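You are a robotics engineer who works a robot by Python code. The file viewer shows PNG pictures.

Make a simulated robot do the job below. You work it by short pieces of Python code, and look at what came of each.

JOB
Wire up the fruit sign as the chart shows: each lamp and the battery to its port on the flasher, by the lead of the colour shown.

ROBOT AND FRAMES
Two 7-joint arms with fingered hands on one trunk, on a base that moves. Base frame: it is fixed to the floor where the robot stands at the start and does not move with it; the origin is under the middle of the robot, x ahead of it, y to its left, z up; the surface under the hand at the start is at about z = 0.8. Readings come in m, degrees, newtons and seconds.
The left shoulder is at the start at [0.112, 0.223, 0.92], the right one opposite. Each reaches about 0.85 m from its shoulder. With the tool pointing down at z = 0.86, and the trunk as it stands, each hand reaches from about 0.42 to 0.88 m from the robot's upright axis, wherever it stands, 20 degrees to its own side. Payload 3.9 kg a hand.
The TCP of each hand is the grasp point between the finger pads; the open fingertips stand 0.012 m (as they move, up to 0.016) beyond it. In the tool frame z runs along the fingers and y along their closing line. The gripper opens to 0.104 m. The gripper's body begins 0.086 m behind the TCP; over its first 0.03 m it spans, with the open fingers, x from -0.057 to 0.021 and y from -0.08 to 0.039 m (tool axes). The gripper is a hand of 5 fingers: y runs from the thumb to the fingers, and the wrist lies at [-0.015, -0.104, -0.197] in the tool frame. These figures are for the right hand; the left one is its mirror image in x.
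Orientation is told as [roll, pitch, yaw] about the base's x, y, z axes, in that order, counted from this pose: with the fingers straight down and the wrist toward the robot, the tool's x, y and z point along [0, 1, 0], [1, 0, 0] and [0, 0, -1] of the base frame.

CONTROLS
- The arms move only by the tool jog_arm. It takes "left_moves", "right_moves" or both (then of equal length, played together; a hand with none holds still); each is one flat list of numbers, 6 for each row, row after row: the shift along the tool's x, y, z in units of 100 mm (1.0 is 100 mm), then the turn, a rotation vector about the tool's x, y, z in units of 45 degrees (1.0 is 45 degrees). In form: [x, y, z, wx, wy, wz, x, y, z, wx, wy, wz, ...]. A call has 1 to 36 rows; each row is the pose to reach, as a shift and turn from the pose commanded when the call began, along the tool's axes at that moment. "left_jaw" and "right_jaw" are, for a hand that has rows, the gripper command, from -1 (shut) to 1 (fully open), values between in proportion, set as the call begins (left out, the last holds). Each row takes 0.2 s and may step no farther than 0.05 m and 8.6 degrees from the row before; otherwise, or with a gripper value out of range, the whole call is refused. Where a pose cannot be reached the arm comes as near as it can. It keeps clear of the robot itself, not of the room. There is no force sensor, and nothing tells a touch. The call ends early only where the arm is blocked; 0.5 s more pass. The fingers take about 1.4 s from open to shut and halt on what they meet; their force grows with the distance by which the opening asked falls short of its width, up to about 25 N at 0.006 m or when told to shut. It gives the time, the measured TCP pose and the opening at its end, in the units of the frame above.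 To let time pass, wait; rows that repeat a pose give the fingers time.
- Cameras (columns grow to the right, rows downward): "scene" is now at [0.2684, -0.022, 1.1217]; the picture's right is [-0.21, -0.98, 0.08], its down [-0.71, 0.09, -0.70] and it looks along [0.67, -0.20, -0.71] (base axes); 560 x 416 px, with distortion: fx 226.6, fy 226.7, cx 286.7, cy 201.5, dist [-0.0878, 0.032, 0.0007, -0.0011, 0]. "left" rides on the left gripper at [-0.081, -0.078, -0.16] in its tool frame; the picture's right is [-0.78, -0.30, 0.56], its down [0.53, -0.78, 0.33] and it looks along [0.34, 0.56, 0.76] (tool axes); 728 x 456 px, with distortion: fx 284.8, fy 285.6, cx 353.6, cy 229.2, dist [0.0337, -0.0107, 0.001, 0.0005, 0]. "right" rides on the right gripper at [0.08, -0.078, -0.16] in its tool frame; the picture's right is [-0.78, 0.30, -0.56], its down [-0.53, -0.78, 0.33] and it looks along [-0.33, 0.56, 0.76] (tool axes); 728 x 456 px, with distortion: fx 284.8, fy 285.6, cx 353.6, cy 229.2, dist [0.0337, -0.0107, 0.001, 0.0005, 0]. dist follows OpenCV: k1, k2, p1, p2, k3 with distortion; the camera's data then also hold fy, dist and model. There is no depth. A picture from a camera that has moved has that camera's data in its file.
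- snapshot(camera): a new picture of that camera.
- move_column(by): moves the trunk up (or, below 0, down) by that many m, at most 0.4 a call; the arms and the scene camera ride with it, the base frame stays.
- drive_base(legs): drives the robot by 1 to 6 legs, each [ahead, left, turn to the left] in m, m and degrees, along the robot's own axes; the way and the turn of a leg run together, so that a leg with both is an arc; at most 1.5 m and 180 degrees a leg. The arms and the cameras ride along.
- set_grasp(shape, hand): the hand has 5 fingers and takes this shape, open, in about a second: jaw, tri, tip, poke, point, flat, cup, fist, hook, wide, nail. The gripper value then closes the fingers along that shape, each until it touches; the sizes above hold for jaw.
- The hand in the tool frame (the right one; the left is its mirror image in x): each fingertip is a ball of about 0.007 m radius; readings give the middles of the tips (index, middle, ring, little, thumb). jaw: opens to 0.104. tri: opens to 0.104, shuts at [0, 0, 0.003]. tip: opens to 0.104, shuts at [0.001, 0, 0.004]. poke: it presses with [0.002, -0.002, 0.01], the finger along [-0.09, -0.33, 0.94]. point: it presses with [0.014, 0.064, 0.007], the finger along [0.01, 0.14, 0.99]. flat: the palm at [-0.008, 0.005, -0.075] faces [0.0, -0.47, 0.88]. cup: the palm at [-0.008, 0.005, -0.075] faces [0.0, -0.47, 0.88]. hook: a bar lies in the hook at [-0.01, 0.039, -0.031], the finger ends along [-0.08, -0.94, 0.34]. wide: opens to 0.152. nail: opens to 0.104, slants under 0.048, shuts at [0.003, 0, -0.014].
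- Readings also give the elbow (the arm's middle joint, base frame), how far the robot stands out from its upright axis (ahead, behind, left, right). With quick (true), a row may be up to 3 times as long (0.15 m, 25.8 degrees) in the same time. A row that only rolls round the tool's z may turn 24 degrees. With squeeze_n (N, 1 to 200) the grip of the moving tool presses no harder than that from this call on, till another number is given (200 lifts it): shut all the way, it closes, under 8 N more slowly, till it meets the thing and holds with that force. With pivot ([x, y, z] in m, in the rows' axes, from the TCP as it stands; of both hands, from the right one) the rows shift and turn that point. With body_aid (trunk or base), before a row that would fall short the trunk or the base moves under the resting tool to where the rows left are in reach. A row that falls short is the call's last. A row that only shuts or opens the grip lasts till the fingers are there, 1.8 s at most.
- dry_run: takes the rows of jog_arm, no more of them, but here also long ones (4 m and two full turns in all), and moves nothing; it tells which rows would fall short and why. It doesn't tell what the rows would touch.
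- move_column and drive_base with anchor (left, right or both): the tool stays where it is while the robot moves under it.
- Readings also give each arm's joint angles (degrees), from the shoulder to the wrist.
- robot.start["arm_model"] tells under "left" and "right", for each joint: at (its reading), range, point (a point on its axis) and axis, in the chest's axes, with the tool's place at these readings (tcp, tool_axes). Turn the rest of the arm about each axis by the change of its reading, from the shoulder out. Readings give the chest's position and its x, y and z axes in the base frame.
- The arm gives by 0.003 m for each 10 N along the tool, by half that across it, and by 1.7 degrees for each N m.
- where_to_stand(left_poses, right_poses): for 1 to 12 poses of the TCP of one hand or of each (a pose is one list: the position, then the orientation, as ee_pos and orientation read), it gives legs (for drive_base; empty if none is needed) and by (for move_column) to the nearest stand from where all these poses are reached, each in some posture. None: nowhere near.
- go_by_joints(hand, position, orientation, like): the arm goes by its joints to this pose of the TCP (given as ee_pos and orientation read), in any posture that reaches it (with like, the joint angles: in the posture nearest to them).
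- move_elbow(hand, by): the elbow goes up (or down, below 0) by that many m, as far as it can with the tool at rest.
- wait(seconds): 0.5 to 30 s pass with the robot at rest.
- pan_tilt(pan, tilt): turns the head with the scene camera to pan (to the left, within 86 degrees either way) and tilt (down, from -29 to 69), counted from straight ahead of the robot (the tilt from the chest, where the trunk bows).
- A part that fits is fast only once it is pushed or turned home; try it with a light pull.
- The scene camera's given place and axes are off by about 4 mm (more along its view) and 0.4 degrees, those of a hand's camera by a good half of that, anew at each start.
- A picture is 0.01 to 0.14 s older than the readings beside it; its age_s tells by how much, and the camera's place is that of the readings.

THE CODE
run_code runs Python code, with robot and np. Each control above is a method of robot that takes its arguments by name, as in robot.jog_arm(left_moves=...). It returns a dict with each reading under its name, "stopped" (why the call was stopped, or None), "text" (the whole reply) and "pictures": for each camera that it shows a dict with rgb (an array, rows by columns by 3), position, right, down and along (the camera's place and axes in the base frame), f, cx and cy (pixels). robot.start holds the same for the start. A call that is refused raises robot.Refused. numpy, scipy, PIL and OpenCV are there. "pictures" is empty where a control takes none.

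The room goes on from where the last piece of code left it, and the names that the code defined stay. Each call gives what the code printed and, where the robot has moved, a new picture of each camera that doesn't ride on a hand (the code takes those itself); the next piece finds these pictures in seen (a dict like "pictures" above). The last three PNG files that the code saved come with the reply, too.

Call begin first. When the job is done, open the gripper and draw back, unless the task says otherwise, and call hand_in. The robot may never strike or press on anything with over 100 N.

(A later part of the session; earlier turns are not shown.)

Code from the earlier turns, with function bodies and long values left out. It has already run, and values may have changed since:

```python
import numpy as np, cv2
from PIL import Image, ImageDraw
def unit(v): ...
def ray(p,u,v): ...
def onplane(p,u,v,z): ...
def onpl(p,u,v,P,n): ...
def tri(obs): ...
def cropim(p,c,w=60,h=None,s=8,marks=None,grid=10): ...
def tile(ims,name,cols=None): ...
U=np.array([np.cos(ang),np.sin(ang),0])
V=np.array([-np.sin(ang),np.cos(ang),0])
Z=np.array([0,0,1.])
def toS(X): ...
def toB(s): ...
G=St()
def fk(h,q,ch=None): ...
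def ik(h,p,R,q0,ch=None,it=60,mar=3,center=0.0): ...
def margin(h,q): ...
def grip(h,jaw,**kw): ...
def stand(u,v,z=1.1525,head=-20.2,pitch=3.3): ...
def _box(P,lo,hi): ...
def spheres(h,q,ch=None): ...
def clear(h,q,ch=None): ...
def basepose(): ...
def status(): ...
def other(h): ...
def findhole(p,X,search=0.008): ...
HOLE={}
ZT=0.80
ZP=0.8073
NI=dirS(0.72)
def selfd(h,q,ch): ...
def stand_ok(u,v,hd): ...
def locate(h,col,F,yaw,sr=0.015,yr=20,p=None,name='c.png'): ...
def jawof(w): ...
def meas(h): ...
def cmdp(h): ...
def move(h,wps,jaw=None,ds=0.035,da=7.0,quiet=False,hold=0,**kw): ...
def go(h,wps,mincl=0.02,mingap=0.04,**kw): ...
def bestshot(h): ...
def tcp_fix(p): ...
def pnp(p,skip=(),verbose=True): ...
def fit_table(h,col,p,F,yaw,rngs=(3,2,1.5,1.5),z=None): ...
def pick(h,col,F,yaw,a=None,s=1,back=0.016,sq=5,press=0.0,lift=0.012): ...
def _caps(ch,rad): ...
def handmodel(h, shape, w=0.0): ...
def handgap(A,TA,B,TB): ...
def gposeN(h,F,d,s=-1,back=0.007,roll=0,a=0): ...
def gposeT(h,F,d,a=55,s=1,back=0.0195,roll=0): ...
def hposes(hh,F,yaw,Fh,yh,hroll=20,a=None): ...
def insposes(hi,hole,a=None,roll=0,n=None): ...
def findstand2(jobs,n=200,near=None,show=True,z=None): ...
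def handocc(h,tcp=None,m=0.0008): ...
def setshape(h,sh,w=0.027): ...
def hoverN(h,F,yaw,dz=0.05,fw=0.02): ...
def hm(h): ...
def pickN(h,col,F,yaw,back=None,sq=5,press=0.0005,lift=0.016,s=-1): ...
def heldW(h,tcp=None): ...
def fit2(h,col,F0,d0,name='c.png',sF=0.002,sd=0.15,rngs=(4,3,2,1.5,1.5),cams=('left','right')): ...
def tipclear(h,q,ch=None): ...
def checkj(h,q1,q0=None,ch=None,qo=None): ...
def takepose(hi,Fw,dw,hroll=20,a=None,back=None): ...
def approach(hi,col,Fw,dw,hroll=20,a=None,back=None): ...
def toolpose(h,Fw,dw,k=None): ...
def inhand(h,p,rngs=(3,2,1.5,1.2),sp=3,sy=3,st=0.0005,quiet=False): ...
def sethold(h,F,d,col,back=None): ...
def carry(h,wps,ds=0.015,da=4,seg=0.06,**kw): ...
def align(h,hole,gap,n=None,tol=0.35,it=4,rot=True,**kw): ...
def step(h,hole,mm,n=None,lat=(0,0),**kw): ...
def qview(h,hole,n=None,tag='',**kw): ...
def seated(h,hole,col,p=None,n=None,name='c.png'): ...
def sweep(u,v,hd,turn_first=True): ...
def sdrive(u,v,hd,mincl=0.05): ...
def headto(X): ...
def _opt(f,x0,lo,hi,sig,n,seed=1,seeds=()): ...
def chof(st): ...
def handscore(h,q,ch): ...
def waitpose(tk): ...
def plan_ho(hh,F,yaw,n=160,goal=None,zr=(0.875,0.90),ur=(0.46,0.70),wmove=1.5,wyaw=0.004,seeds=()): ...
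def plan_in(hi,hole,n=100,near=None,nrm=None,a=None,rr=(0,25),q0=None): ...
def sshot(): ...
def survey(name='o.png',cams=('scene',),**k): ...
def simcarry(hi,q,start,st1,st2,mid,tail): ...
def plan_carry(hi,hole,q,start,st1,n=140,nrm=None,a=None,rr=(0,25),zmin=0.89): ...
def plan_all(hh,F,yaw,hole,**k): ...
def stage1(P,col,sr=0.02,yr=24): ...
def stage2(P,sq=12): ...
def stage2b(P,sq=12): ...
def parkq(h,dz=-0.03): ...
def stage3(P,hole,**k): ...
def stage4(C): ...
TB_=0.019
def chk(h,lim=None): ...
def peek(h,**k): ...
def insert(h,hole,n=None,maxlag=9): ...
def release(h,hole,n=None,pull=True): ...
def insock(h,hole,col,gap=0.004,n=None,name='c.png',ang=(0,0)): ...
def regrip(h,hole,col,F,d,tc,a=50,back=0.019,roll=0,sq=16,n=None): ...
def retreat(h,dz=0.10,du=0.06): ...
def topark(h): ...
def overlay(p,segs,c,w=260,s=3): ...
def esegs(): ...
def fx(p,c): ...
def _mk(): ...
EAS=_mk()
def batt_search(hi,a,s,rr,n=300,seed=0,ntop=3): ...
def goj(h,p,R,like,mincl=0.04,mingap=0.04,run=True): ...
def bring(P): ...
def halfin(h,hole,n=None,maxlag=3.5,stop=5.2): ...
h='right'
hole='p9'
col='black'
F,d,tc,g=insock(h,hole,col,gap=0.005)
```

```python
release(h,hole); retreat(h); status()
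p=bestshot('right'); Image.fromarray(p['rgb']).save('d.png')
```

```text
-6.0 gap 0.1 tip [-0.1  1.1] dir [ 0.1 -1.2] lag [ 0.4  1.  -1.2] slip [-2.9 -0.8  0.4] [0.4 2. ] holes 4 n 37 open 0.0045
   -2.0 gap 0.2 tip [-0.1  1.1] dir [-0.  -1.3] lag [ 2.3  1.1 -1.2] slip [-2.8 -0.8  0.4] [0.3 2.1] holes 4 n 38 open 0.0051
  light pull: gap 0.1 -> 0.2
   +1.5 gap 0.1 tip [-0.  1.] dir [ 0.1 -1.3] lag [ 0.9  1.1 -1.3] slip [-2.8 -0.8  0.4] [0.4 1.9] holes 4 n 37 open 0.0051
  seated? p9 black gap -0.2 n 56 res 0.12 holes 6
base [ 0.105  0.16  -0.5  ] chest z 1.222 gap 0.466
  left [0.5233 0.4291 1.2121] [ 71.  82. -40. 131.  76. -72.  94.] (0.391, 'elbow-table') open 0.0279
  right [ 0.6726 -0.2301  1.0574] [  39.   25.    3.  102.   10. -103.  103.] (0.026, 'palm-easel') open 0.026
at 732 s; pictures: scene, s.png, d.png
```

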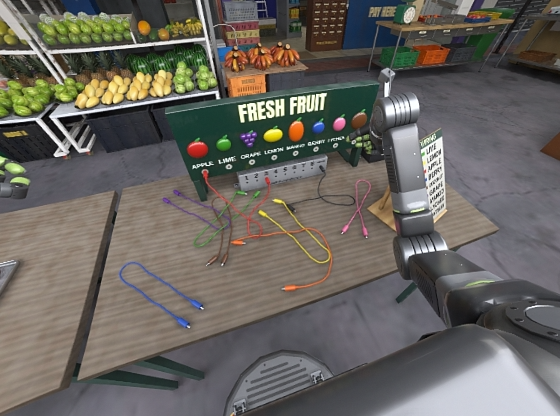

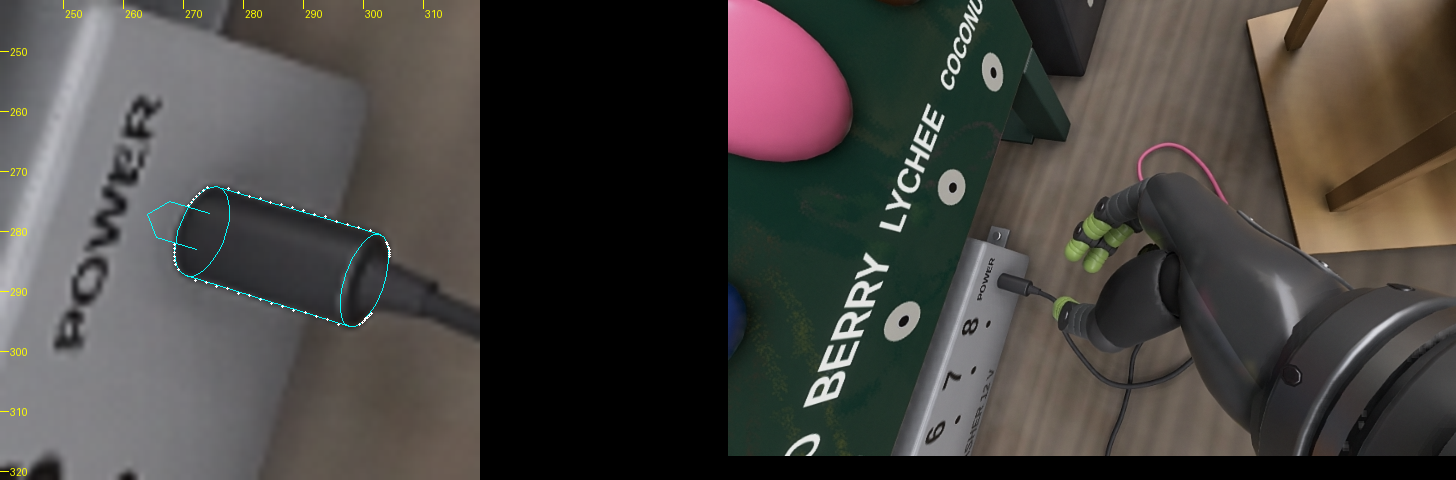

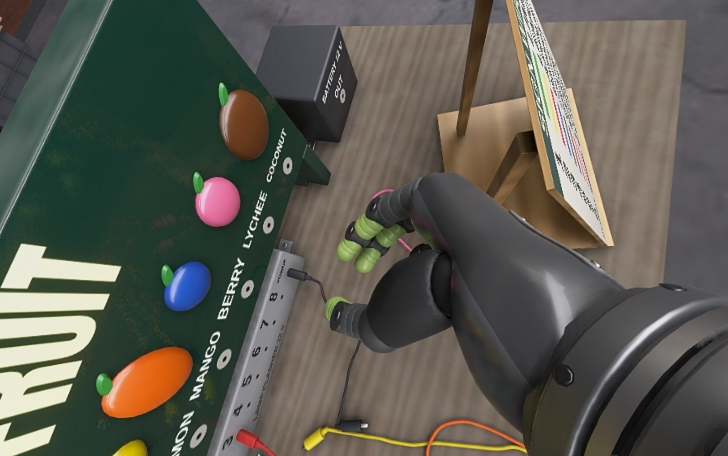

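```python
G.bshots=[pnp(bestshot('right'))[0]]
pc,Rc=cmdp('right'); go('right',(pc+V*0.07+U*0.02,None),mincl=0.02); status()
G.bshots.append(pnp(bestshot('right'))[0])
Image.fromarray(G.bshots[-1]['rgb']).save('d.png')
print(toS(G.bshots[0]['position']),toS(G.bshots[1]['position']))
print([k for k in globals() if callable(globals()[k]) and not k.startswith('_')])
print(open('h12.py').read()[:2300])
```

```text
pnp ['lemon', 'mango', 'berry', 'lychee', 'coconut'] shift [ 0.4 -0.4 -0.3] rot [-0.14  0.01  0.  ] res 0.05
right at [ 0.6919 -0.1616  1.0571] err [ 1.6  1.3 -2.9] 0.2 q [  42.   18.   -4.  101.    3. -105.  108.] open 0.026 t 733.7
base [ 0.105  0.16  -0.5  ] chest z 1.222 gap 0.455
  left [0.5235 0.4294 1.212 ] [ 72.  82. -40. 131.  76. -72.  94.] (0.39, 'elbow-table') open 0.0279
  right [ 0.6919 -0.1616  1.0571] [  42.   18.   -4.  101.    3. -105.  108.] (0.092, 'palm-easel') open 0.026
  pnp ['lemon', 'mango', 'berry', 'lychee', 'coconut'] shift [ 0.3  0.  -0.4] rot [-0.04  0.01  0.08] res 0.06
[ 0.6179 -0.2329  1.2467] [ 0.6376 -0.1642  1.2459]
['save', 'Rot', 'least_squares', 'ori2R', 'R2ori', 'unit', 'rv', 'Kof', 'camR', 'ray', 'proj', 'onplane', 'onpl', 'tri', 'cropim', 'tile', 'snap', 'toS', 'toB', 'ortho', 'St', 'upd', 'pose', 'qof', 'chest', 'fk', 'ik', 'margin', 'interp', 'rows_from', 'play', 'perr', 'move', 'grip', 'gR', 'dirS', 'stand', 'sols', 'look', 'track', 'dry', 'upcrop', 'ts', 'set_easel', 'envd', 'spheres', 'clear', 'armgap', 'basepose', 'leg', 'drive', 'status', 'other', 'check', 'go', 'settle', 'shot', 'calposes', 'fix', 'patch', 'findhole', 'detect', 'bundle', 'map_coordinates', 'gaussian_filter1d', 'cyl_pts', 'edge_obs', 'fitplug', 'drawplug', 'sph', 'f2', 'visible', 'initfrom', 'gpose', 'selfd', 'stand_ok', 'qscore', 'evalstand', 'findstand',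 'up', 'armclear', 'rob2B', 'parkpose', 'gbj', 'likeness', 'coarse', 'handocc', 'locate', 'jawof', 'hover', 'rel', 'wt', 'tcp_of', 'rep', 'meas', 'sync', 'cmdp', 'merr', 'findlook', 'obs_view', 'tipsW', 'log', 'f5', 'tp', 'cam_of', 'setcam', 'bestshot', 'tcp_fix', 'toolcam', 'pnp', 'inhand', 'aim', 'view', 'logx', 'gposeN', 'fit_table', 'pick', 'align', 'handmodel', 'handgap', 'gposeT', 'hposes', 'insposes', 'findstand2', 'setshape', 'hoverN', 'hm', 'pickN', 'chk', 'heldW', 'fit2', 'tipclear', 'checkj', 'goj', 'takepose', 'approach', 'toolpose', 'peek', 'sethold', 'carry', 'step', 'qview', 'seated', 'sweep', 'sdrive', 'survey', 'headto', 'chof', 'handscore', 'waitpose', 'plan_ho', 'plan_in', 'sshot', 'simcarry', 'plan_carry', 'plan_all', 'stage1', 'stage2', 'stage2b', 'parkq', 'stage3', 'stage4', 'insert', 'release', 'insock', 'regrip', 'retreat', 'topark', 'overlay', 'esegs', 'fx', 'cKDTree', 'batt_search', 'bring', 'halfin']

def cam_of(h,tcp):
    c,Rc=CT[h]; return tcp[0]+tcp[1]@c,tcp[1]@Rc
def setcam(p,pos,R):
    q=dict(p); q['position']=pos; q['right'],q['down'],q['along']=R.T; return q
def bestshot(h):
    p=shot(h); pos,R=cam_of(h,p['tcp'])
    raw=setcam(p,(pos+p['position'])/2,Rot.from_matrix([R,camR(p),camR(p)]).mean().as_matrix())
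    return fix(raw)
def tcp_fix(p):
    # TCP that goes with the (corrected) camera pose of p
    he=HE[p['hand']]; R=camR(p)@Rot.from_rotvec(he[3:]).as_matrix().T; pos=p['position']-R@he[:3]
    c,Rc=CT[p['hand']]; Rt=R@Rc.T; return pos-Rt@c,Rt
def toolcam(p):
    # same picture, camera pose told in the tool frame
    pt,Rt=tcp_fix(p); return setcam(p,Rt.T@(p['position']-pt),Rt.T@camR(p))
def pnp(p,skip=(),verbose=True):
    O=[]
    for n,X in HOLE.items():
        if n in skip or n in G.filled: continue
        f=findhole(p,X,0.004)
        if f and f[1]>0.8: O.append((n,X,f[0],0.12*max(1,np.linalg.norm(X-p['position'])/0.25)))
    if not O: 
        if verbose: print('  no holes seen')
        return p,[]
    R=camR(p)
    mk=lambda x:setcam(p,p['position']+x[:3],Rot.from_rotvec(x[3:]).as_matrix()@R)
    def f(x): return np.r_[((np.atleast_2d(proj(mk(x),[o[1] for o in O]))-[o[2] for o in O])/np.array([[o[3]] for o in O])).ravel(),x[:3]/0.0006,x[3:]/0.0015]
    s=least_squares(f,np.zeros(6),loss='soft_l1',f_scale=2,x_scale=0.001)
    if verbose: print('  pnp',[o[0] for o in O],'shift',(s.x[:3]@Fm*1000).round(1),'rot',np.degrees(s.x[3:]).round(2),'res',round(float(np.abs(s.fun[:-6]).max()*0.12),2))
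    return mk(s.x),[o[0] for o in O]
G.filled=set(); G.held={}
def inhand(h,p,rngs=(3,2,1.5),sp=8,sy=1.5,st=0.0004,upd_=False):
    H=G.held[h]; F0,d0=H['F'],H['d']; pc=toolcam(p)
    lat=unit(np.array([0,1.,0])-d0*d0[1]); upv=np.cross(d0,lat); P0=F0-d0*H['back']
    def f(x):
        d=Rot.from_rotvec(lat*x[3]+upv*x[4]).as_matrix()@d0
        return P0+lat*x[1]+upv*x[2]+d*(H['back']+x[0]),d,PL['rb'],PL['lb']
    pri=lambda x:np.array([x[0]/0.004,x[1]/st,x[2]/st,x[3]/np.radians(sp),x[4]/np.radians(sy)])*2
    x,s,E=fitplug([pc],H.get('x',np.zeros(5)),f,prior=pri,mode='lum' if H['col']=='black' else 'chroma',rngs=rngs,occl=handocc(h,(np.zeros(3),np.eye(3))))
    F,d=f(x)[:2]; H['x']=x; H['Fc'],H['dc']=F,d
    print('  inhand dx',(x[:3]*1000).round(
at 734 s; pictures: scene, d.png
```

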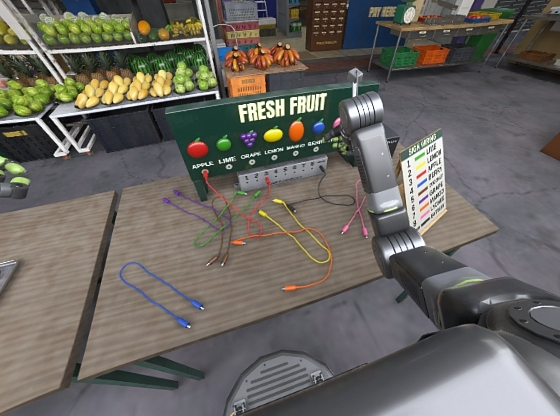

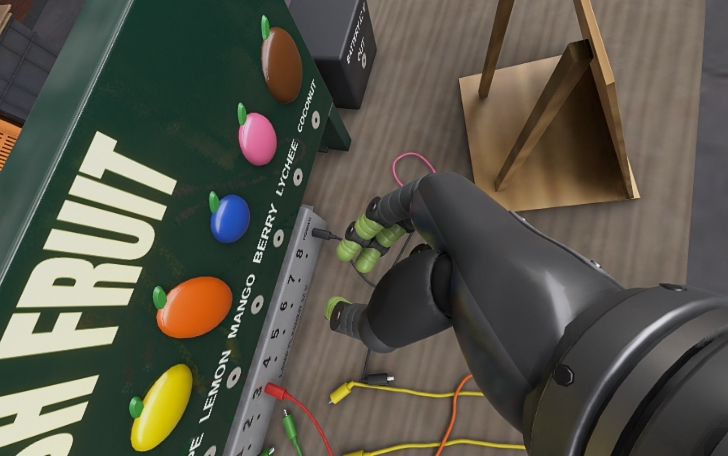

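```python
p=G.bshots[0]
tile([cropim(p,(305,85),140,s=6),cropim(G.bshots[1],(335,60),140,s=6)],'d.png')
```

```text
at 734 s; pictures: d.png
```

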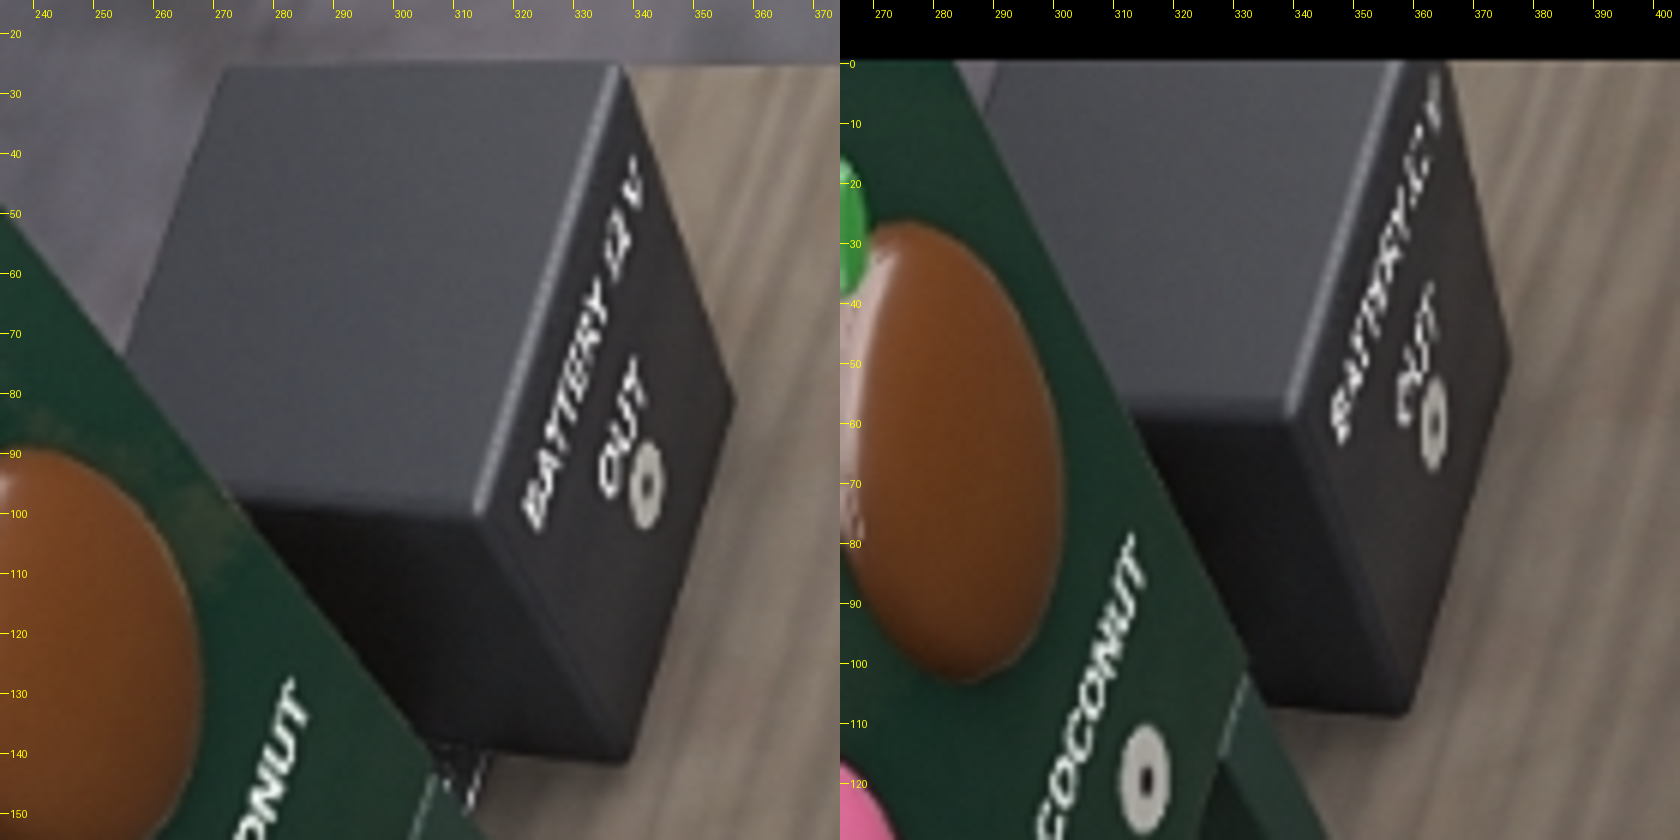

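```python
import inspect
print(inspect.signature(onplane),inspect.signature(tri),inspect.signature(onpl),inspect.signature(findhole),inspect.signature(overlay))
p0,p1=G.bshots
def onz(p,xy,z):
    r=ray(p,xy); c=np.array(p['position']); r=r[1] if isinstance(r,tuple) else r
    r=np.ravel(r); return toS(c+r*(z-c[2])/r[2])
for p,pts in ((p0,[(339.3,142),(357,81.5)]),(p1,[(359,108.8),(376.3,49)])):
    a,b=[onz(p,x,0.80) for x in pts]; print(a,b,np.degrees(np.arctan2(*(a-b)[:2])))
for z in (0.92,0.925,0.93): 
    print(z,[onz(p0,x,z).round(4) for x in ((314.5,101),(338,25),(272,25.5))],onz(p1,(340,60),z).round(4))
def onu(p,xy,u):
    r=ray(p,xy); c=np.array(p['position']); r=r[1] if isinstance(r,tuple) else r
    r=np.ravel(r); return toS(c+r*(u-toS(c)[0])/(r@U))
for u in (0.824,0.826,0.828): print(u,onu(p0,(342.3,95.5),u),onu(p1,(363.5,60),u))
print(toS(HOLE['batt']),toS(HOLE['coconut']),toS(HOLE['p9']))
print('easel base',[onz(p1,x,0.806).round(3) for x in ((459,78),(499,210),(639,197))],[onz(p0,x,0.806).round(3) for x in ((438,113),)])
```

```text
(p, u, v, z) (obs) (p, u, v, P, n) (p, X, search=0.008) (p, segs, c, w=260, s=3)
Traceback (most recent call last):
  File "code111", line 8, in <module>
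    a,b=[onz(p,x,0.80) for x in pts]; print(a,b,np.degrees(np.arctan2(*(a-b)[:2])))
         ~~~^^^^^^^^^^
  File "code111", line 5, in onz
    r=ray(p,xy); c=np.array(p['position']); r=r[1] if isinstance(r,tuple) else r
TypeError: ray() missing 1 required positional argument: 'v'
at 734 s; pictures: none, as the robot has not moved
```

```python
def onz(p,xy,z): return toS(onplane(p,xy[0],xy[1],z))
def onu(p,xy,u): return toS(onpl(p,xy[0],xy[1],toB([u,0,0]),U))
for p,pts in ((p0,[(339.3,142),(357,81.5)]),(p1,[(359,108.8),(376.3,49)])):
    a,b=[onz(p,x,0.80) for x in pts]; print(a,b,np.degrees(np.arctan2(*(a-b)[:2])))
for z in (0.92,0.925,0.93): 
    print(z,[onz(p0,x,z).round(4) for x in ((314.5,101),(338,25),(272,25.5))],onz(p1,(340,60),z).round(4))
for u in (0.824,0.826,0.828): print(u,onu(p0,(342.3,95.5),u),onu(p1,(363.5,60),u))
print(toS(HOLE['batt']),toS(HOLE['coconut']),toS(HOLE['p9']))
print('easel base',[onz(p1,x,0.806).round(3) for x in ((459,78),(499,210),(639,197))],[onz(p0,x,0.806).round(3) for x in ((438,113),)])
```

```text
[ 0.836  -0.4604  0.8   ] [ 0.8377 -0.5863  0.8   ] -0.7922673329169206
[ 0.8363 -0.4606  0.8   ] [ 0.8377 -0.5876  0.8   ] -0.6355072035334697
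0.92 [array([ 0.8335, -0.4561,  0.92  ]), array([ 0.8357, -0.5831,  0.92  ]), array([ 0.9519, -0.582 ,  0.92  ])] [ 0.8332 -0.4542  0.92  ]
0.925 [array([ 0.8302, -0.4527,  0.925 ]), array([ 0.8323, -0.5778,  0.925 ]), array([ 0.9467, -0.5766,  0.925 ])] [ 0.8302 -0.4497  0.925 ]
0.93 [array([ 0.8269, -0.4493,  0.93  ]), array([ 0.829 , -0.5724,  0.93  ]), array([ 0.9416, -0.5713,  0.93  ])] [ 0.8272 -0.4453  0.93  ]
0.824 [ 0.824  -0.5085  0.8642] [ 0.824  -0.5035  0.8664]
0.826 [ 0.826  -0.5112  0.8605] [ 0.826  -0.5071  0.8624]
0.828 [ 0.828  -0.5139  0.8567] [ 0.828  -0.5108  0.8583]
[ 0.8258 -0.5086  0.8513] [ 0.8318 -0.349   0.935 ] [ 0.83   -0.2139  0.8448]
easel base [array([ 0.675, -0.529,  0.806]), array([ 0.575, -0.315,  0.806]), array([ 0.419, -0.365,  0.806])] [array([ 0.675, -0.531,  0.806])]
at 734 s; pictures: none, as the robot has not moved
```

```python
print(onu(p0,(342.3,95.5),0.835),onu(p1,(363.5,60),0.835))
HOLE['batt']=toB([0.835,-0.5235,0.8445])
src='''
def envd(P):
    P=toS(P)
    return {'table':_box(P,[0.36,-0.72,0.76],[1.1,2,ZT]),'sign':np.minimum(_box(P,[0.825,-0.40,0.8],[0.89,0.275,1.16]),_box(P,[0.803,-0.385,0.99],[0.88,0.26,1.08])),
      'batt':_box(P,[0.834,-0.588,0.8],[0.955,-0.456,0.921]),'easel':EAS.query(P)[0]-0.008}
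def fingerclear(M,T,keys=('sign','batt','easel','table')):
    W=M[0]@T[1].T+T[0]; E=envd(W); return min((round(float((E[k]-M[1]).min()),4),k) for k in keys)
def bsearch(h,shape,a,s=1,back=0.019,gap=0.0,n=300,z=None,seed=1,rr=(-120,120),sb=((-0.05,0.26),(-0.35,0.3),(-70,30))):
    M=handmodel(h,shape,0.0); z=z or G.r['chest position'][2]; X=HOLE['batt']-NI*gap
    def f(x):
        if not stand_ok(*x[:3]): return None
        T=gposeN(h,X,NI,s,back,x[3],a) if shape=='nail' else gposeT(h,X,NI,a,s,back,x[3])
        fc=fingerclear(M,T)
        if fc[0]<0.001: return -3+fc[0],None
        ch=stand(x[0],x[1],z,x[2]-20.2); q,e=ik(h,*T,np.array([50,x[4],x[5],70,x[6],x[7],0]),ch,it=40,center=0.0,mar=6)
        if e>1e-3: return -1-e,None
        return min(clear(h,q,ch)[0]/0.05,margin(h,q)/15,(q[3]-15)/15,selfd(h,q,ch)/0.04,1.2)-0.001*abs(x[3]),(q,clear(h,q,ch),fc)
    sc,x,r=_opt(f,[0.2,-0.1,-20,0,30,-50,0,-40],[sb[0][0],sb[1][0],sb[2][0],rr[0],0,-120,-120,-90],[sb[0][1],sb[1][1],sb[2][1],rr[1],110,30,120,90],[0.02,0.04,6,8,10,15,20,20],n,seed=seed)
    print(h,shape,'a',a,'s',s,'z',round(z,2),'score',round(sc,2),'stand',x[:3].round(2),'roll',round(x[3]),r and (r[0].round(0),r[1],r[2])); return sc,x,r
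'''
open('h19.py','w').write(src); exec(src)
import time; t=time.time()
for h in ('right','left'):
    bsearch(h,'nail',0,1,0.020,0.005,n=300)
    for a in (25,40): bsearch(h,'tri',a,1,n=300)
print(time.time()-t)
```

```text
[ 0.835  -0.5232  0.8437] [ 0.835  -0.5235  0.844 ]
right nail a 0 s 1 z 1.22 score 0.62 stand [ 0.18 -0.09 15.99] roll 20 (array([  88.,   14.,  121.,   53., -120.,  -51.,   49.]), (0.032, 'flange-batt'), (0.0033, 'batt'))
right tri a 25 s 1 z 1.22 score 1.06 stand [ 0.17 -0.35  6.52] roll 64 (array([ 63.,  45., -77.,  68., -92.,  46., -49.]), (0.056, 'flange-batt'), (0.0025, 'batt'))
right tri a 40 s 1 z 1.22 score 0.52 stand [0.24 0.1  6.22] roll -44 (array([ 55.,   0., 101.,  60., -75.,  25.,  42.]), (0.028, 'fore-easel'), (0.0037, 'batt'))
left nail a 0 s 1 z 1.22 score 0.62 stand [  0.1   -0.33 -64.7 ] roll -20 (array([  86.,   52., -118.,   47.,  -79.,   77.,  -30.]), (0.032, 'flange-batt'), (0.004, 'batt'))
left tri a 25 s 1 z 1.22 score 0.64 stand [  0.14  -0.35 -70.  ] roll 15 (array([ 84.,  -1., 124.,  59.,  13.,  65., -35.]), (0.033, 'fore-easel'), (0.0028, 'batt'))
left tri a 40 s 1 z 1.22 score 0.58 stand [  0.11  -0.3  -60.96] roll -84 (array([ 53.,  71., -87.,  91.,   9., -31., -95.]), (0.033, 'cam-sign'), (0.0039, 'batt'))
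23.672991275787354
at 734 s; pictures: none, as the robot has not moved
```

```python
src='''
def armenv(h,q,ch):
    S,rad,nm=spheres(h,q,ch); E=envd(S); o=[]
    for k in ('easel','sign'):
        d=E[k]-rad; i=d.argmin(); o.append((round(float(d[i]),3),nm[i]+'-'+k))
    return min(o)
def bsearch(h,shape,a,s=1,back=0.019,gap=0.0,n=300,z=None,seed=1,rr=(-120,120),sb=((-0.05,0.26),(-0.35,0.3),(-70,40))):
    M=handmodel(h,shape,0.0); z=z or G.r['chest position'][2]; X=HOLE['batt']-NI*gap
    def f(x):
        if not stand_ok(*x[:3]): return None
        T=gposeN(h,X,NI,s,back,x[3],a) if shape=='nail' else gposeT(h,X,NI,a,s,back,x[3])
        fc=fingerclear(M,T)
        if fc[0]<0.001: return -3+fc[0],None
        ch=stand(x[0],x[1],z,x[2]-20.2); q,e=ik(h,*T,np.array([50,x[4],x[5],70,x[6],x[7],0]),ch,it=40,center=0.0,mar=6)
        if e>1e-3: return -1-e,None
        return min(armenv(h,q,ch)[0]/0.06,margin(h,q)/18,(q[3]-15)/20,selfd(h,q,ch)/0.04,1.3)-0.001*abs(x[3]),(q,armenv(h,q,ch),fc,toS(fk(h,q,ch)[2][3]).round(2))
    sc,x,r=_opt(f,[0.2,-0.1,-20,0,30,-50,0,-40],[sb[0][0],sb[1][0],sb[2][0],rr[0],0,-120,-120,-90],[sb[0][1],sb[1][1],sb[2][1],rr[1],110,30,120,90],[0.02,0.04,6,8,10,15,20,20],n,seed=seed)
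    print(h,shape,'a',a,'s',s,'z',round(z,2),'score',round(sc,2),'stand',x[:3].round(2),'roll',round(x[3]),r and (r[0].round(0),*r[1:])); return sc,x,r
'''
open('h19.py','a').write(src); exec(src)
for z in (1.22,1.32):
  for h in ('right','left'):
    for sd in (1,2,3): bsearch(h,'nail',0,1,0.020,0.005,n=250,z=z,seed=sd)
print(robot.start['text'][:1500])
```

```text
right nail a 0 s 1 z 1.22 score 1.24 stand [ 0.18 -0.32 30.31] roll 65 (array([  74.,   76., -105.,   69.,  -48.,   51.,  -89.]), (0.083, 'palm-easel'), (0.0042, 'batt'), array([ 0.55, -0.72,  1.18]))
right nail a 0 s 1 z 1.22 score 1.24 stand [ 0.16 -0.35 40.  ] roll 59 (array([ 20.,  84., -46.,  76., -64.,  53., -76.]), (0.079, 'fore-easel'), (0.0025, 'batt'), array([ 0.55, -0.73,  1.18]))
right nail a 0 s 1 z 1.22 score 1.24 stand [ 0.25 -0.31 -0.2 ] roll 63 (array([  79.,   40., -104.,   61.,  -60.,   58.,  -82.]), (0.079, 'fore-easel'), (0.0037, 'batt'), array([ 0.53, -0.73,  1.15]))
left nail a 0 s 1 z 1.22 score 0.98 stand [  0.14  -0.32 -62.73] roll -19 (array([  92.,   50., -126.,   57.,  -76.,   75.,  -22.]), (0.06, 'fore-easel'), (0.004, 'batt'), array([ 0.66, -0.33,  1.2 ]))
left nail a 0 s 1 z 1.22 score 0.87 stand [  0.1   -0.28 -70.  ] roll -27 (array([  92.,   56., -130.,   50.,  -68.,   68.,  -30.]), (0.054, 'fore-sign'), (0.004, 'batt'), array([ 0.63, -0.32,  1.2 ]))
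left nail a 0 s 1 z 1.22 score 0.87 stand [  0.08  -0.32 -70.  ] roll -28 (array([  92.,   63., -127.,   55.,  -72.,   67.,  -32.]), (0.054, 'fore-easel'), (0.004, 'batt'), array([ 0.63, -0.32,  1.2 ]))
right nail a 0 s 1 z 1.32 score 0.76 stand [ 0.18 -0.11 24.42] roll 24 (array([  76.,   25.,  130.,   45., -114.,  -47.,   50.]), (0.047, 'fore-sign'), (0.0032, 'batt'), array([ 0.61, -0.33,  1.22]))
right nail a 0 s 1 z 1.32 score 1.24 stand [ 0.16 -0.35 40.  ] roll 64 (array([  40.,   72.,  -82.,   56.,  -37.,   45., -102.]), (0.078, 'fore-easel'), (0.0042, 'batt'), array([ 0.58, -0.69,  1.22]))
right nail a 0 s 1 z 1.32 score 1.17 stand [ 0.24 -0.31  6.86] roll 68 (array([  61.,   37.,  -91.,   41.,  -55.,   57., -100.]), (0.074, 'fore-easel'), (0.0042, 'batt'), array([ 0.54, -0.68,  1.17]))
left nail a 0 s 1 z 1.32 score 1.06 stand [  0.13  -0.35 -70.  ] roll -21 (array([  77.,   58., -125.,   56.,  -75.,   61.,  -24.]), (0.065, 'fore-easel'), (0.004, 'batt'), array([ 0.67, -0.37,  1.26]))
left nail a 0 s 1 z 1.32 score 1.02 stand [  0.11  -0.34 -70.  ] roll -26 (array([  76.,   58., -125.,   51.,  -69.,   57.,  -30.]), (0.063, 'palm-sign'), (0.004, 'batt'), array([ 0.65, -0.36,  1.25]))
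left nail a 0 s 1 z 1.32 score 0.97 stand [  0.09  -0.35 -68.24] roll -30 (array([  77.,   57., -128.,   47.,  -61.,   53.,  -38.]), (0.06, 'fore-easel'), (0.004, 'batt'), array([ 0.63, -0.36,  1.25]))
clock: 0.0
left_ee_pos: [0.436, 0.0285, 1.1289]
left_orientation: [-0.1, 0.2, 0.0]
left_opening: 0.1039
left_shape: jaw
left_fingertips: [[-0.0065, 0.0583, 0.0028], [0.011, 0.0589, 0.0041], [0.0272, 0.0595, 0.0], [0.0426, 0.0566, -0.019], [-0.0005, -0.0592, 0.0022]]
left_joint angles: [158.2, 16.2, -68.2, 83.9, 97.9, -115.3, 71.5]
left_elbow: [0.321, 0.2947, 1.1591]
right_ee_pos: [0.4153, -0.2878, 1.1139]
right_orientation: [0.0, 0.1, 0.0]
right_opening: 0.1038
right_shape: jaw
right_fingertips: [[0.0056, 0.0575, 0.003], [-0.0115, 0.0585, 0.0047], [-0.0282, 0.0588, 0.0004], [-0.0432, 0.0568, -0.019], [0.0006, -0.0592, 0.0023]]
right_joint angles: [164.6, 55.9, -76.5, 97.6, -76.2, 115.3, -134.1]
right_elbow: [0.2256, -0.4839, 1.0823]
trunk travel left (down, up): [-0.068, 0.323]
robot x, y, heading: [-0.0029, 0.0022, -0.2]
stands out: [0.512, 0.454, 0.369, 0.557]
chest position: [0.0762, -0.0002, 0.9335]
chest axes: [[0.9322, 0.0005, -0.3618], [0.0, 1.0, 0.0013], [0.3618, -0.0012, 0.9322]]
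head pan, tilt: [-12.7, 24.8]
at 734 s; pictures: none, as the robot has not moved
```

```python
def bs2(a,n=300,seed=1,minfc=0.008,st=None):
    h='right'; M=handmodel(h,'tri',0.0); z=G.r['chest position'][2]; X=HOLE['batt']
    def f(x):
        s_=x[:3] if st is None else st
        if not stand_ok(*s_): return None
        T=gposeT(h,X,NI,a,1,0.019,x[3]); fc=fingerclear(M,T,('easel','table'))
        if fc[0]<minfc: return -3+fc[0],None
        ch=stand(s_[0],s_[1],z,s_[2]-20.2); q,e=ik(h,*T,np.array([60,x[4],x[5],70,x[6],x[7],90]),ch,it=40,center=0.0,mar=6)
        if e>1e-3: return -1-e,None
        return min(armenv(h,q,ch)[0]/0.05,margin(h,q)/18,(q[3]-15)/20,selfd(h,q,ch)/0.04,1.3)-0.001*abs(x[3]),(q,armenv(h,q,ch),fc,toS(fk(h,q,ch)[2][3]).round(2))
    sc,x,r=_opt(f,[0.2,-0.33,10,80,40,-70,90,-50],[-0.05,-0.6,-40,40,0,-130,-20,-100],[0.26,0.0,50,140,110,30,150,-10],[0.02,0.04,6,8,10,15,20,20],n,seed=seed)
    print('a',a,'score',round(sc,2),'stand',x[:3].round(2),'roll',round(x[3]),r and (r[0].round(0),*r[1:])); return sc,x,r
for a in (40,50,60,70,85): bs2(a)
headto(toB([0.62,-0.1,0.8])); survey(v0=-0.62,v1=0.45)
```

```text
a 40 score 0.85 stand [ 0.23 -0.28  7.05] roll 73 (array([ 53.,  64., -79.,  89.,  81., -24., 152.]), (0.046, 'palm-easel'), (0.0141, 'table'), array([ 0.44, -0.77,  1.12]))
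a 50 score 0.58 stand [ 0.11 -0.36 36.17] roll 82 (array([  76.,   82., -122.,   87.,  -58.,   -9.,  -36.]), (0.033, 'wrist-easel'), (0.0083, 'table'), array([ 0.49, -0.75,  1.19]))
a 60 score -2.99 stand [ 0.03 -0.44 26.94] roll 85 None
a 70 score -3.0 stand [ 0.15 -0.37 36.6 ] roll 102 None
a 85 score -3.0 stand [  0.14  -0.26 -11.44] roll 139 None
at 735 s; pictures: scene, o.png
```

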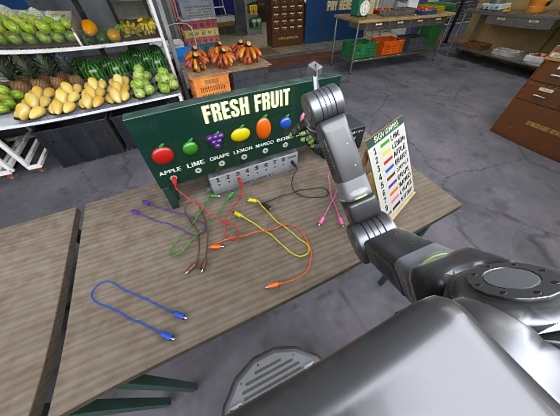

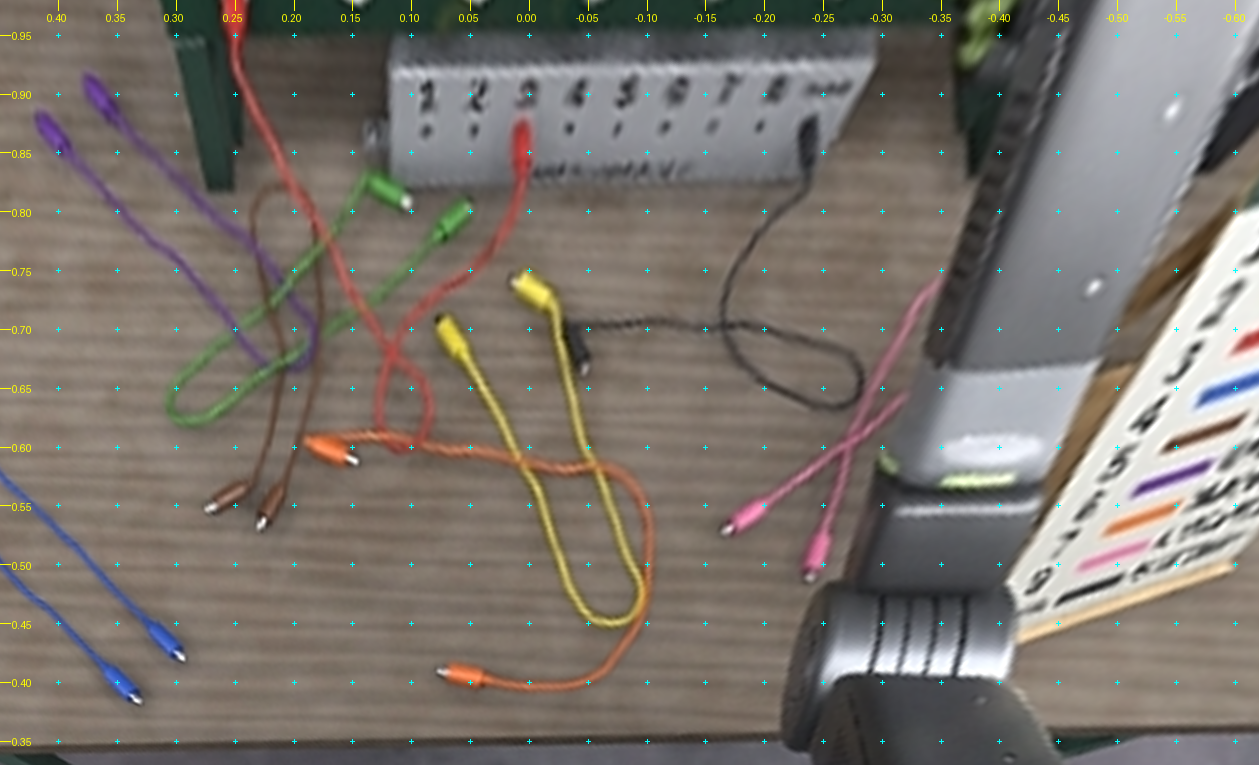

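```python
Mh=handmodel('left','nail',0.0); Mi=handmodel('right','tri',0.0055)
for a in (35,38,41,45,48):
    HP,IP=hposes('left',toB([0.7,0,ZP]),80,toB([0.6,0,0.89]),85,22,a)
    print(a,handgap(Mh,HP[3],Mi,IP[1])[0],handgap(handmodel('left','nail',0.0065),HP[3],handmodel('right','tri',0),IP[1])[0])
AC=41.0; AI=48.0
topark('right')
headto(toB([0.62,0,0.8])); survey()
P=plan_all('left',toB([0.742,0.006,ZP]),57,'p2')
```

```text
35 2.6 3.7
38 2.8 3.9
41 3.0 4.1
45 3.4 4.4
48 3.7 4.7
  goj right [ 67.  80. -35. 130.  75. -73.  94.] 0.0 {'cl': (0.092, 'palm-easel'), 'tip': 0.075, 'gap': 0.455, 'self': np.float64(0.13)}
right gbj [ 0.5234 -0.1138  1.2125] [ 66.  80. -34. 130.  76. -74.  94.] t 738.3
handover stand [0.16  0.066 0.455] at [0.7  0.02 0.9 ] yaw 57 hroll 19 score 0.86
     left [ 68.   7. -81.  65.  47. -51.  31.] (0.06, 'palm-sign')
     left [ 64.   5. -83.  58.  45. -45.  29.] (0.059, 'palm-table')
     left [ 67.   7. -81.  64.  46. -50.  31.] (0.06, 'palm-sign')
     left [ 75.   4. -80.  64.  62. -73.  26.] (0.071, 'flange-sign')
     right [ 14.  28. -50. 121. -49. -62. 101.] (0.104, 'elbow-table')
     right [ 18.  22. -51. 105. -52. -56. 108.] (0.081, 'fore-table')
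carry: stand [ 0.11   0.133 16.422] roll 0 mid [0.72  0.023 0.89 ] 56 score 0.82
     right [ 26.  23. -41. 106.  -1. -59. 101.] (0.085, 'elbow-table')
     right [ 13.  46. -23. 110.   8. -52. 109.] (0.114, 'fore-easel')
     right [ 28.   5. -27.  86. -42. -97. 138.] (0.066, 'elbow-table')
     right [ 40.   3. -25.  62. -40. -85. 143.] (0.045, 'cam-sign')
at 739 s; pictures: scene, o.png
```

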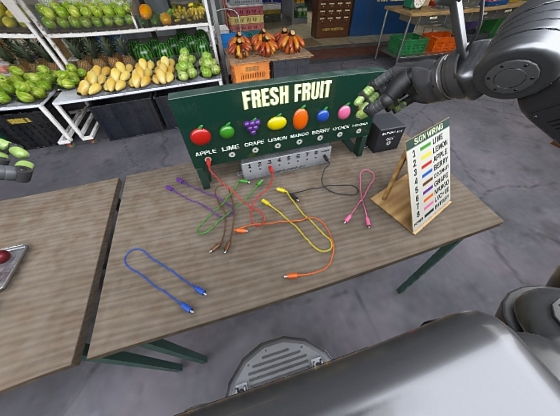

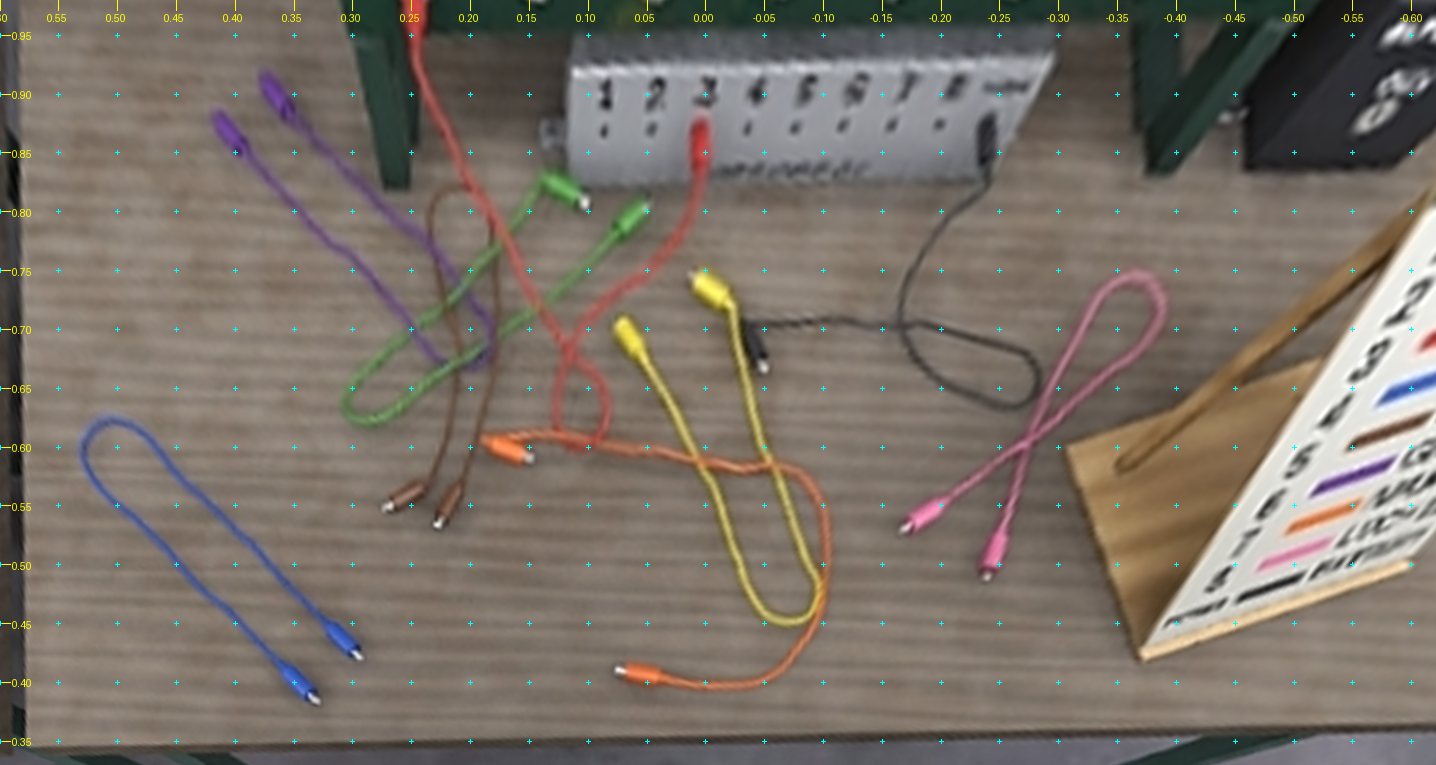

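```python
stage1(P,'yellow')
```

```text
sweep (0.139, 'right palm-easel')
base [ 0.157  0.067 -0.5  ] t 741.3
  goj left [ 72.   9. -79.  65.  54. -55.  27.] 0.0001 {'cl': (0.024, 'palm-sign'), 'tip': 0.017, 'gap': 0.191, 'self': np.float64(0.151)}
Traceback (most recent call last):
  File "code117", line 1, in <module>
    stage1(P,'yellow')
    ~~~~~~^^^^^^^^^^^^
Exception: unsafe joint move
at 743 s; pictures: scene
```

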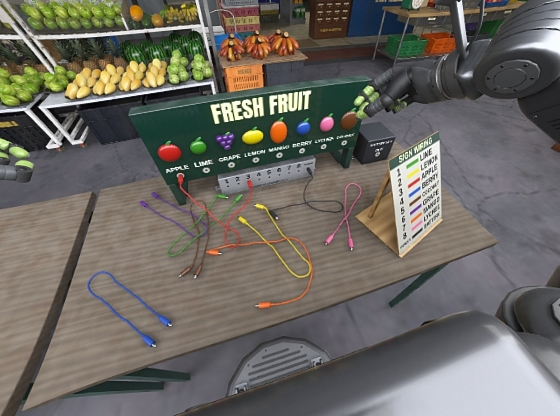

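```python
src='''
def stage1(P,col,sr=0.02,yr=24):
    hh,hi=P['hh'],P['hi']; P['col']=col
    b=basepose()
    if np.hypot(b[0]-P['st'][0],b[1]-P['st'][1])>0.012 or abs(b[2]-P['st'][2])>1.5: sdrive(*P['st'])
    setshape(hh,'nail',0.026); setshape(hi,'tri',0.026)
    hv=hoverN(hh,P['F'],P['yaw'],dz=0.05,fw=0.02 if toS(P['F'])[0]<0.70 else 0.005); pre=(hv[0]+Z*0.06-U*max(0,toS(hv[0])[0]-0.68),hv[1])
    goj(hh,*pre,P['Q1'][0]); go(hh,hv)
    P['F'],P['yaw']=locate(hh,col,P['F'],P['yaw'],sr,yr)
def axoff(hi,Fw,dw,tcp):
    pt,Rt=tcp; F=Rt.T@(Fw-pt); d=Rt.T@dw; g=np.array([0,-0.001,0.0035]); sg=1 if hi=='right' else -1
    bk=(F-g)@d; c=F-d*bk-g; upv=unit(np.array([d[2],0,-d[0]])*sg)
    return bk,c@upv,c[1],np.degrees(np.arctan2(d[2],sg*d[0])),np.degrees(np.arcsin(d[1]))
def logho(tag,hi,col,Fw,dw,**k):
    import io,contextlib
    with contextlib.redirect_stdout(io.StringIO()): Fw,dw=fit2(other(hi),col,Fw,dw,name=None,**k)
    tc=tcp_fix(G.ps[1 if hi=='right' else 0]); o=axoff(hi,Fw,dw,tc); T=np.array(G.r[hi+'_fingertips'])*1000
    print('  ',tag,'back %.1f up %.1f y %.1f a %.1f yaw %.1f'%(o[0]*1000,o[1]*1000,o[2]*1000,o[3],o[4]),'idx',T[0].round(1),'mid',T[1].round(1),'th',T[4].round(1),'t',G.r['clock'])
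    return Fw,dw,tc,o
BIAS=-0.0004
def approach(hi,col,Fw,dw,hroll=20,a=None,back=None):
    hh=other(hi); sg=1 if hi=='right' else -1; i=1 if hi=='right' else 0
    def tgt_():
        p,R=takepose(hi,Fw,dw,hroll,a,back); d=R.T@dw; return p-R@unit(np.array([d[2],0,-d[0]])*sg)*BIAS,R
    for k,dist in enumerate((0.022,0.0)):
        tk=tgt_(); off=cmdp(hi)[0]-(tcp_fix(G.ps[i])[0])
        tgt=(tk[0]-tk[1][:,2]*dist,tk[1]); g=handgap(hm(hh),meas(hh),hm(hi),tgt); print('  gap',g[0])
        if g[0]<-1.5: raise Exception('hands too near %s'%(g,))
        move(hi,(tgt[0]+off,tgt[1]),ds=0.015 if dist else 0.006,da=4,quiet=True); chk(hh)
        Fw,dw,tc,o=logho('near',hi,col,Fw,dw,sF=0.0015,sd=0.08)
    for k in range(4):
        if abs(o[1]-BIAS)<0.0004 and abs(o[2])<0.0008 and abs(o[0]-(back or TB_))<0.001: break
        e=tgt_()[0]-tc[0]; move(hi,(cmdp(hi)[0]+e*0.85,None),quiet=True); Fw,dw,tc,o=logho('fine',hi,col,Fw,dw,sF=0.0015,sd=0.08)
    tile(G.fims,'c.png'); return Fw,dw
def stage2a(P):
    hh,hi,col=P['hh'],P['hi'],P['col']; HP,IP=hposes(hh,P['F'],P['yaw'],P['Fh'],P['yh'],P['hroll'])
    pickN(hh,col,P['F'],P['yaw'])
    go(hh,[HP[2],HP[3]],ds=0.012,da=4,mingap=-0.05); chk(hh); peek(hh,sp=5)
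    bring(P); chk(hh)
    Fw,dw=fit2(hh,col,*heldW(hh),name='c.png')
    P['Fw'],P['dw']=approach(hi,col,Fw,dw,P['hroll'])
'''
open('h19.py','a').write(src); exec(src)
stage1(P,'yellow')
```

```text
goj left [ 69.  14. -81.  84.  45. -62.  41.] 0.0001 {'cl': (0.083, 'palm-sign'), 'tip': 0.069, 'gap': 0.177, 'self': np.float64(0.155)}
left gbj [0.6794 0.0075 0.9051] [ 67.  14. -78.  85.  44. -63.  40.] t 747.2
left at [0.743  0.0071 0.8436] err [-0.3  0.1 -0.2] 0.2 q [ 64.   7. -78.  61.  48. -50.  26.] open 0.0263 t 748.7
yellow coarse 0.79 F [0.7413 0.009  0.8073] yaw 53.1 n 56 res 0.05
at 749 s; pictures: scene, c.png
```

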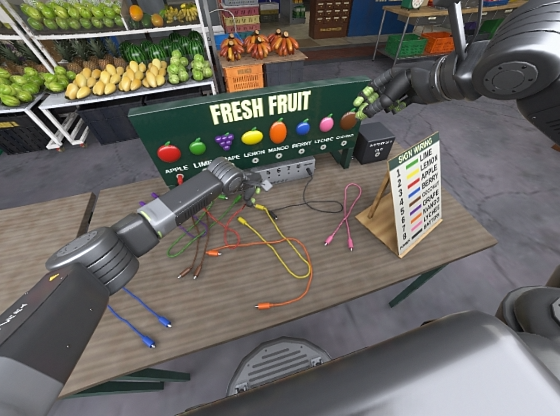

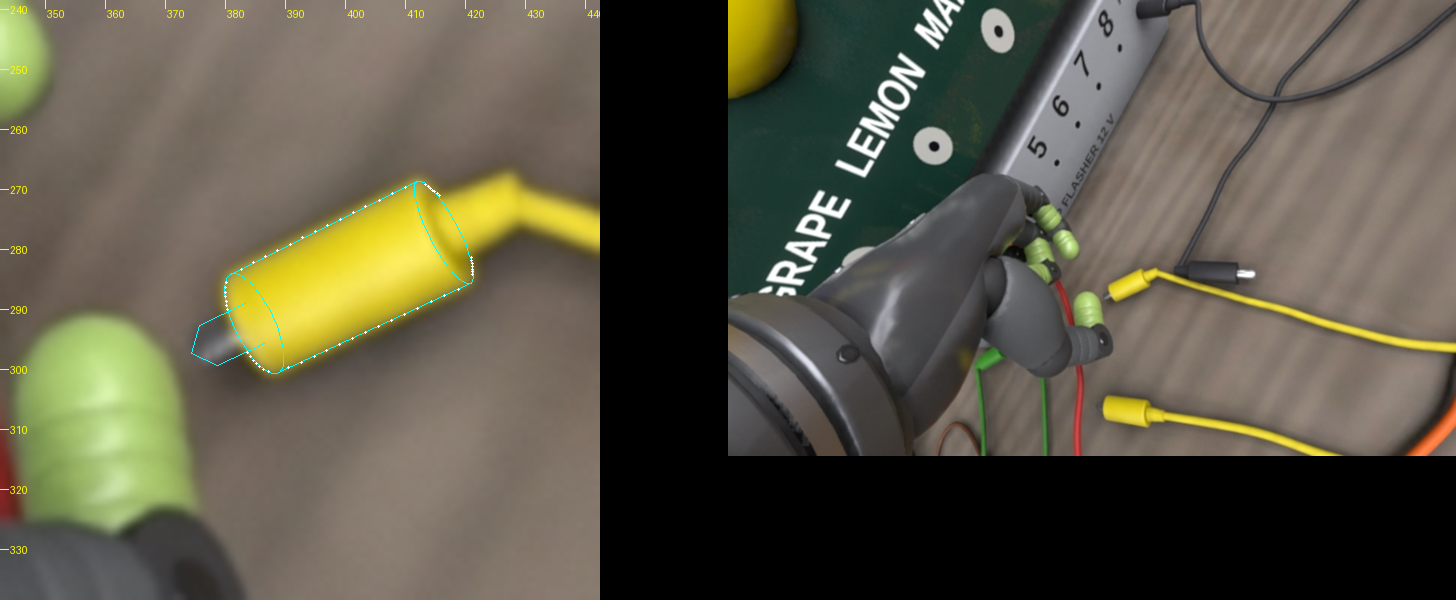

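```python
stage2a(P)
```

```text
near: F [0.7407 0.009  0.8073] 53.2 res 0.08 n 51 off [-0.1 -0.8 -1.5]
  closed: heights -1.3 -1.3 open 0.0109 back 8.0 res 0.16 n 37
  inhand dx [ 0.1 -0.5 -0.1] rot [1.1 0.7] n 46 res 0.09 open 0.009
left at [0.6948 0.0192 0.8867] err [ 0.  -0.2 -0.4] 0.2 q [ 72.   4. -78.  60.  61. -73.  23.] open 0.009 t 757.9
  inhand dx [ 0.2 -0.4  0.4] rot [-1.5  2.3] n 45 res 0.07 open 0.009
  bring gap 19.6
  goj right [ 13.  29. -50. 128. -44. -66.  96.] 0.0 {'cl': (0.084, 'palm-easel'), 'tip': 0.102, 'gap': 0.024, 'self': np.float64(0.08)}
right gbj [ 0.6128 -0.0278  0.9816] [ 30.  38. -68. 128. -41. -78. 109.] t 761.6
  fit2 F [0.701  0.0222 0.8992] dF [-0.1 -0.3 -0.5] yaw 55.3 pitch -1.6 n [35, 22] res 0.09 shifts [ 0.5 -0.3 -0.5 -0.3]
  gap 11.2
   near back 33.4 up -16.2 y 0.2 a 43.2 yaw 0.5 idx [ 8.4 19.7  4. ] mid [-9.3 20.1  3.9] th [  0.5 -20.8   2.6] t 764.2
  gap 2.2
   near back 21.5 up -3.8 y 0.6 a 38.5 yaw 2.1 idx [ 8.4 19.7  4. ] mid [-9.3 20.1  3.9] th [  0.5 -20.8   2.6] t 765.8
   fine back 19.9 up -1.3 y -0.8 a 39.0 yaw 3.3 idx [ 8.4 19.7  4. ] mid [-9.3 20.1  3.9] th [  0.5 -20.8   2.6] t 766.5
   fine back 19.9 up -0.7 y 1.4 a 39.4 yaw 3.1 idx [ 8.4 19.7  4. ] mid [-9.3 20.1  3.9] th [  0.5 -20.8   2.6] t 767.0
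   fine back 18.7 up -0.2 y 0.3 a 37.8 yaw 2.7 idx [ 8.4 19.7  4. ] mid [-9.3 20.1  3.9] th [  0.5 -20.8   2.6] t 767.5
at 767 s; pictures: scene, pick.png, c.png
```

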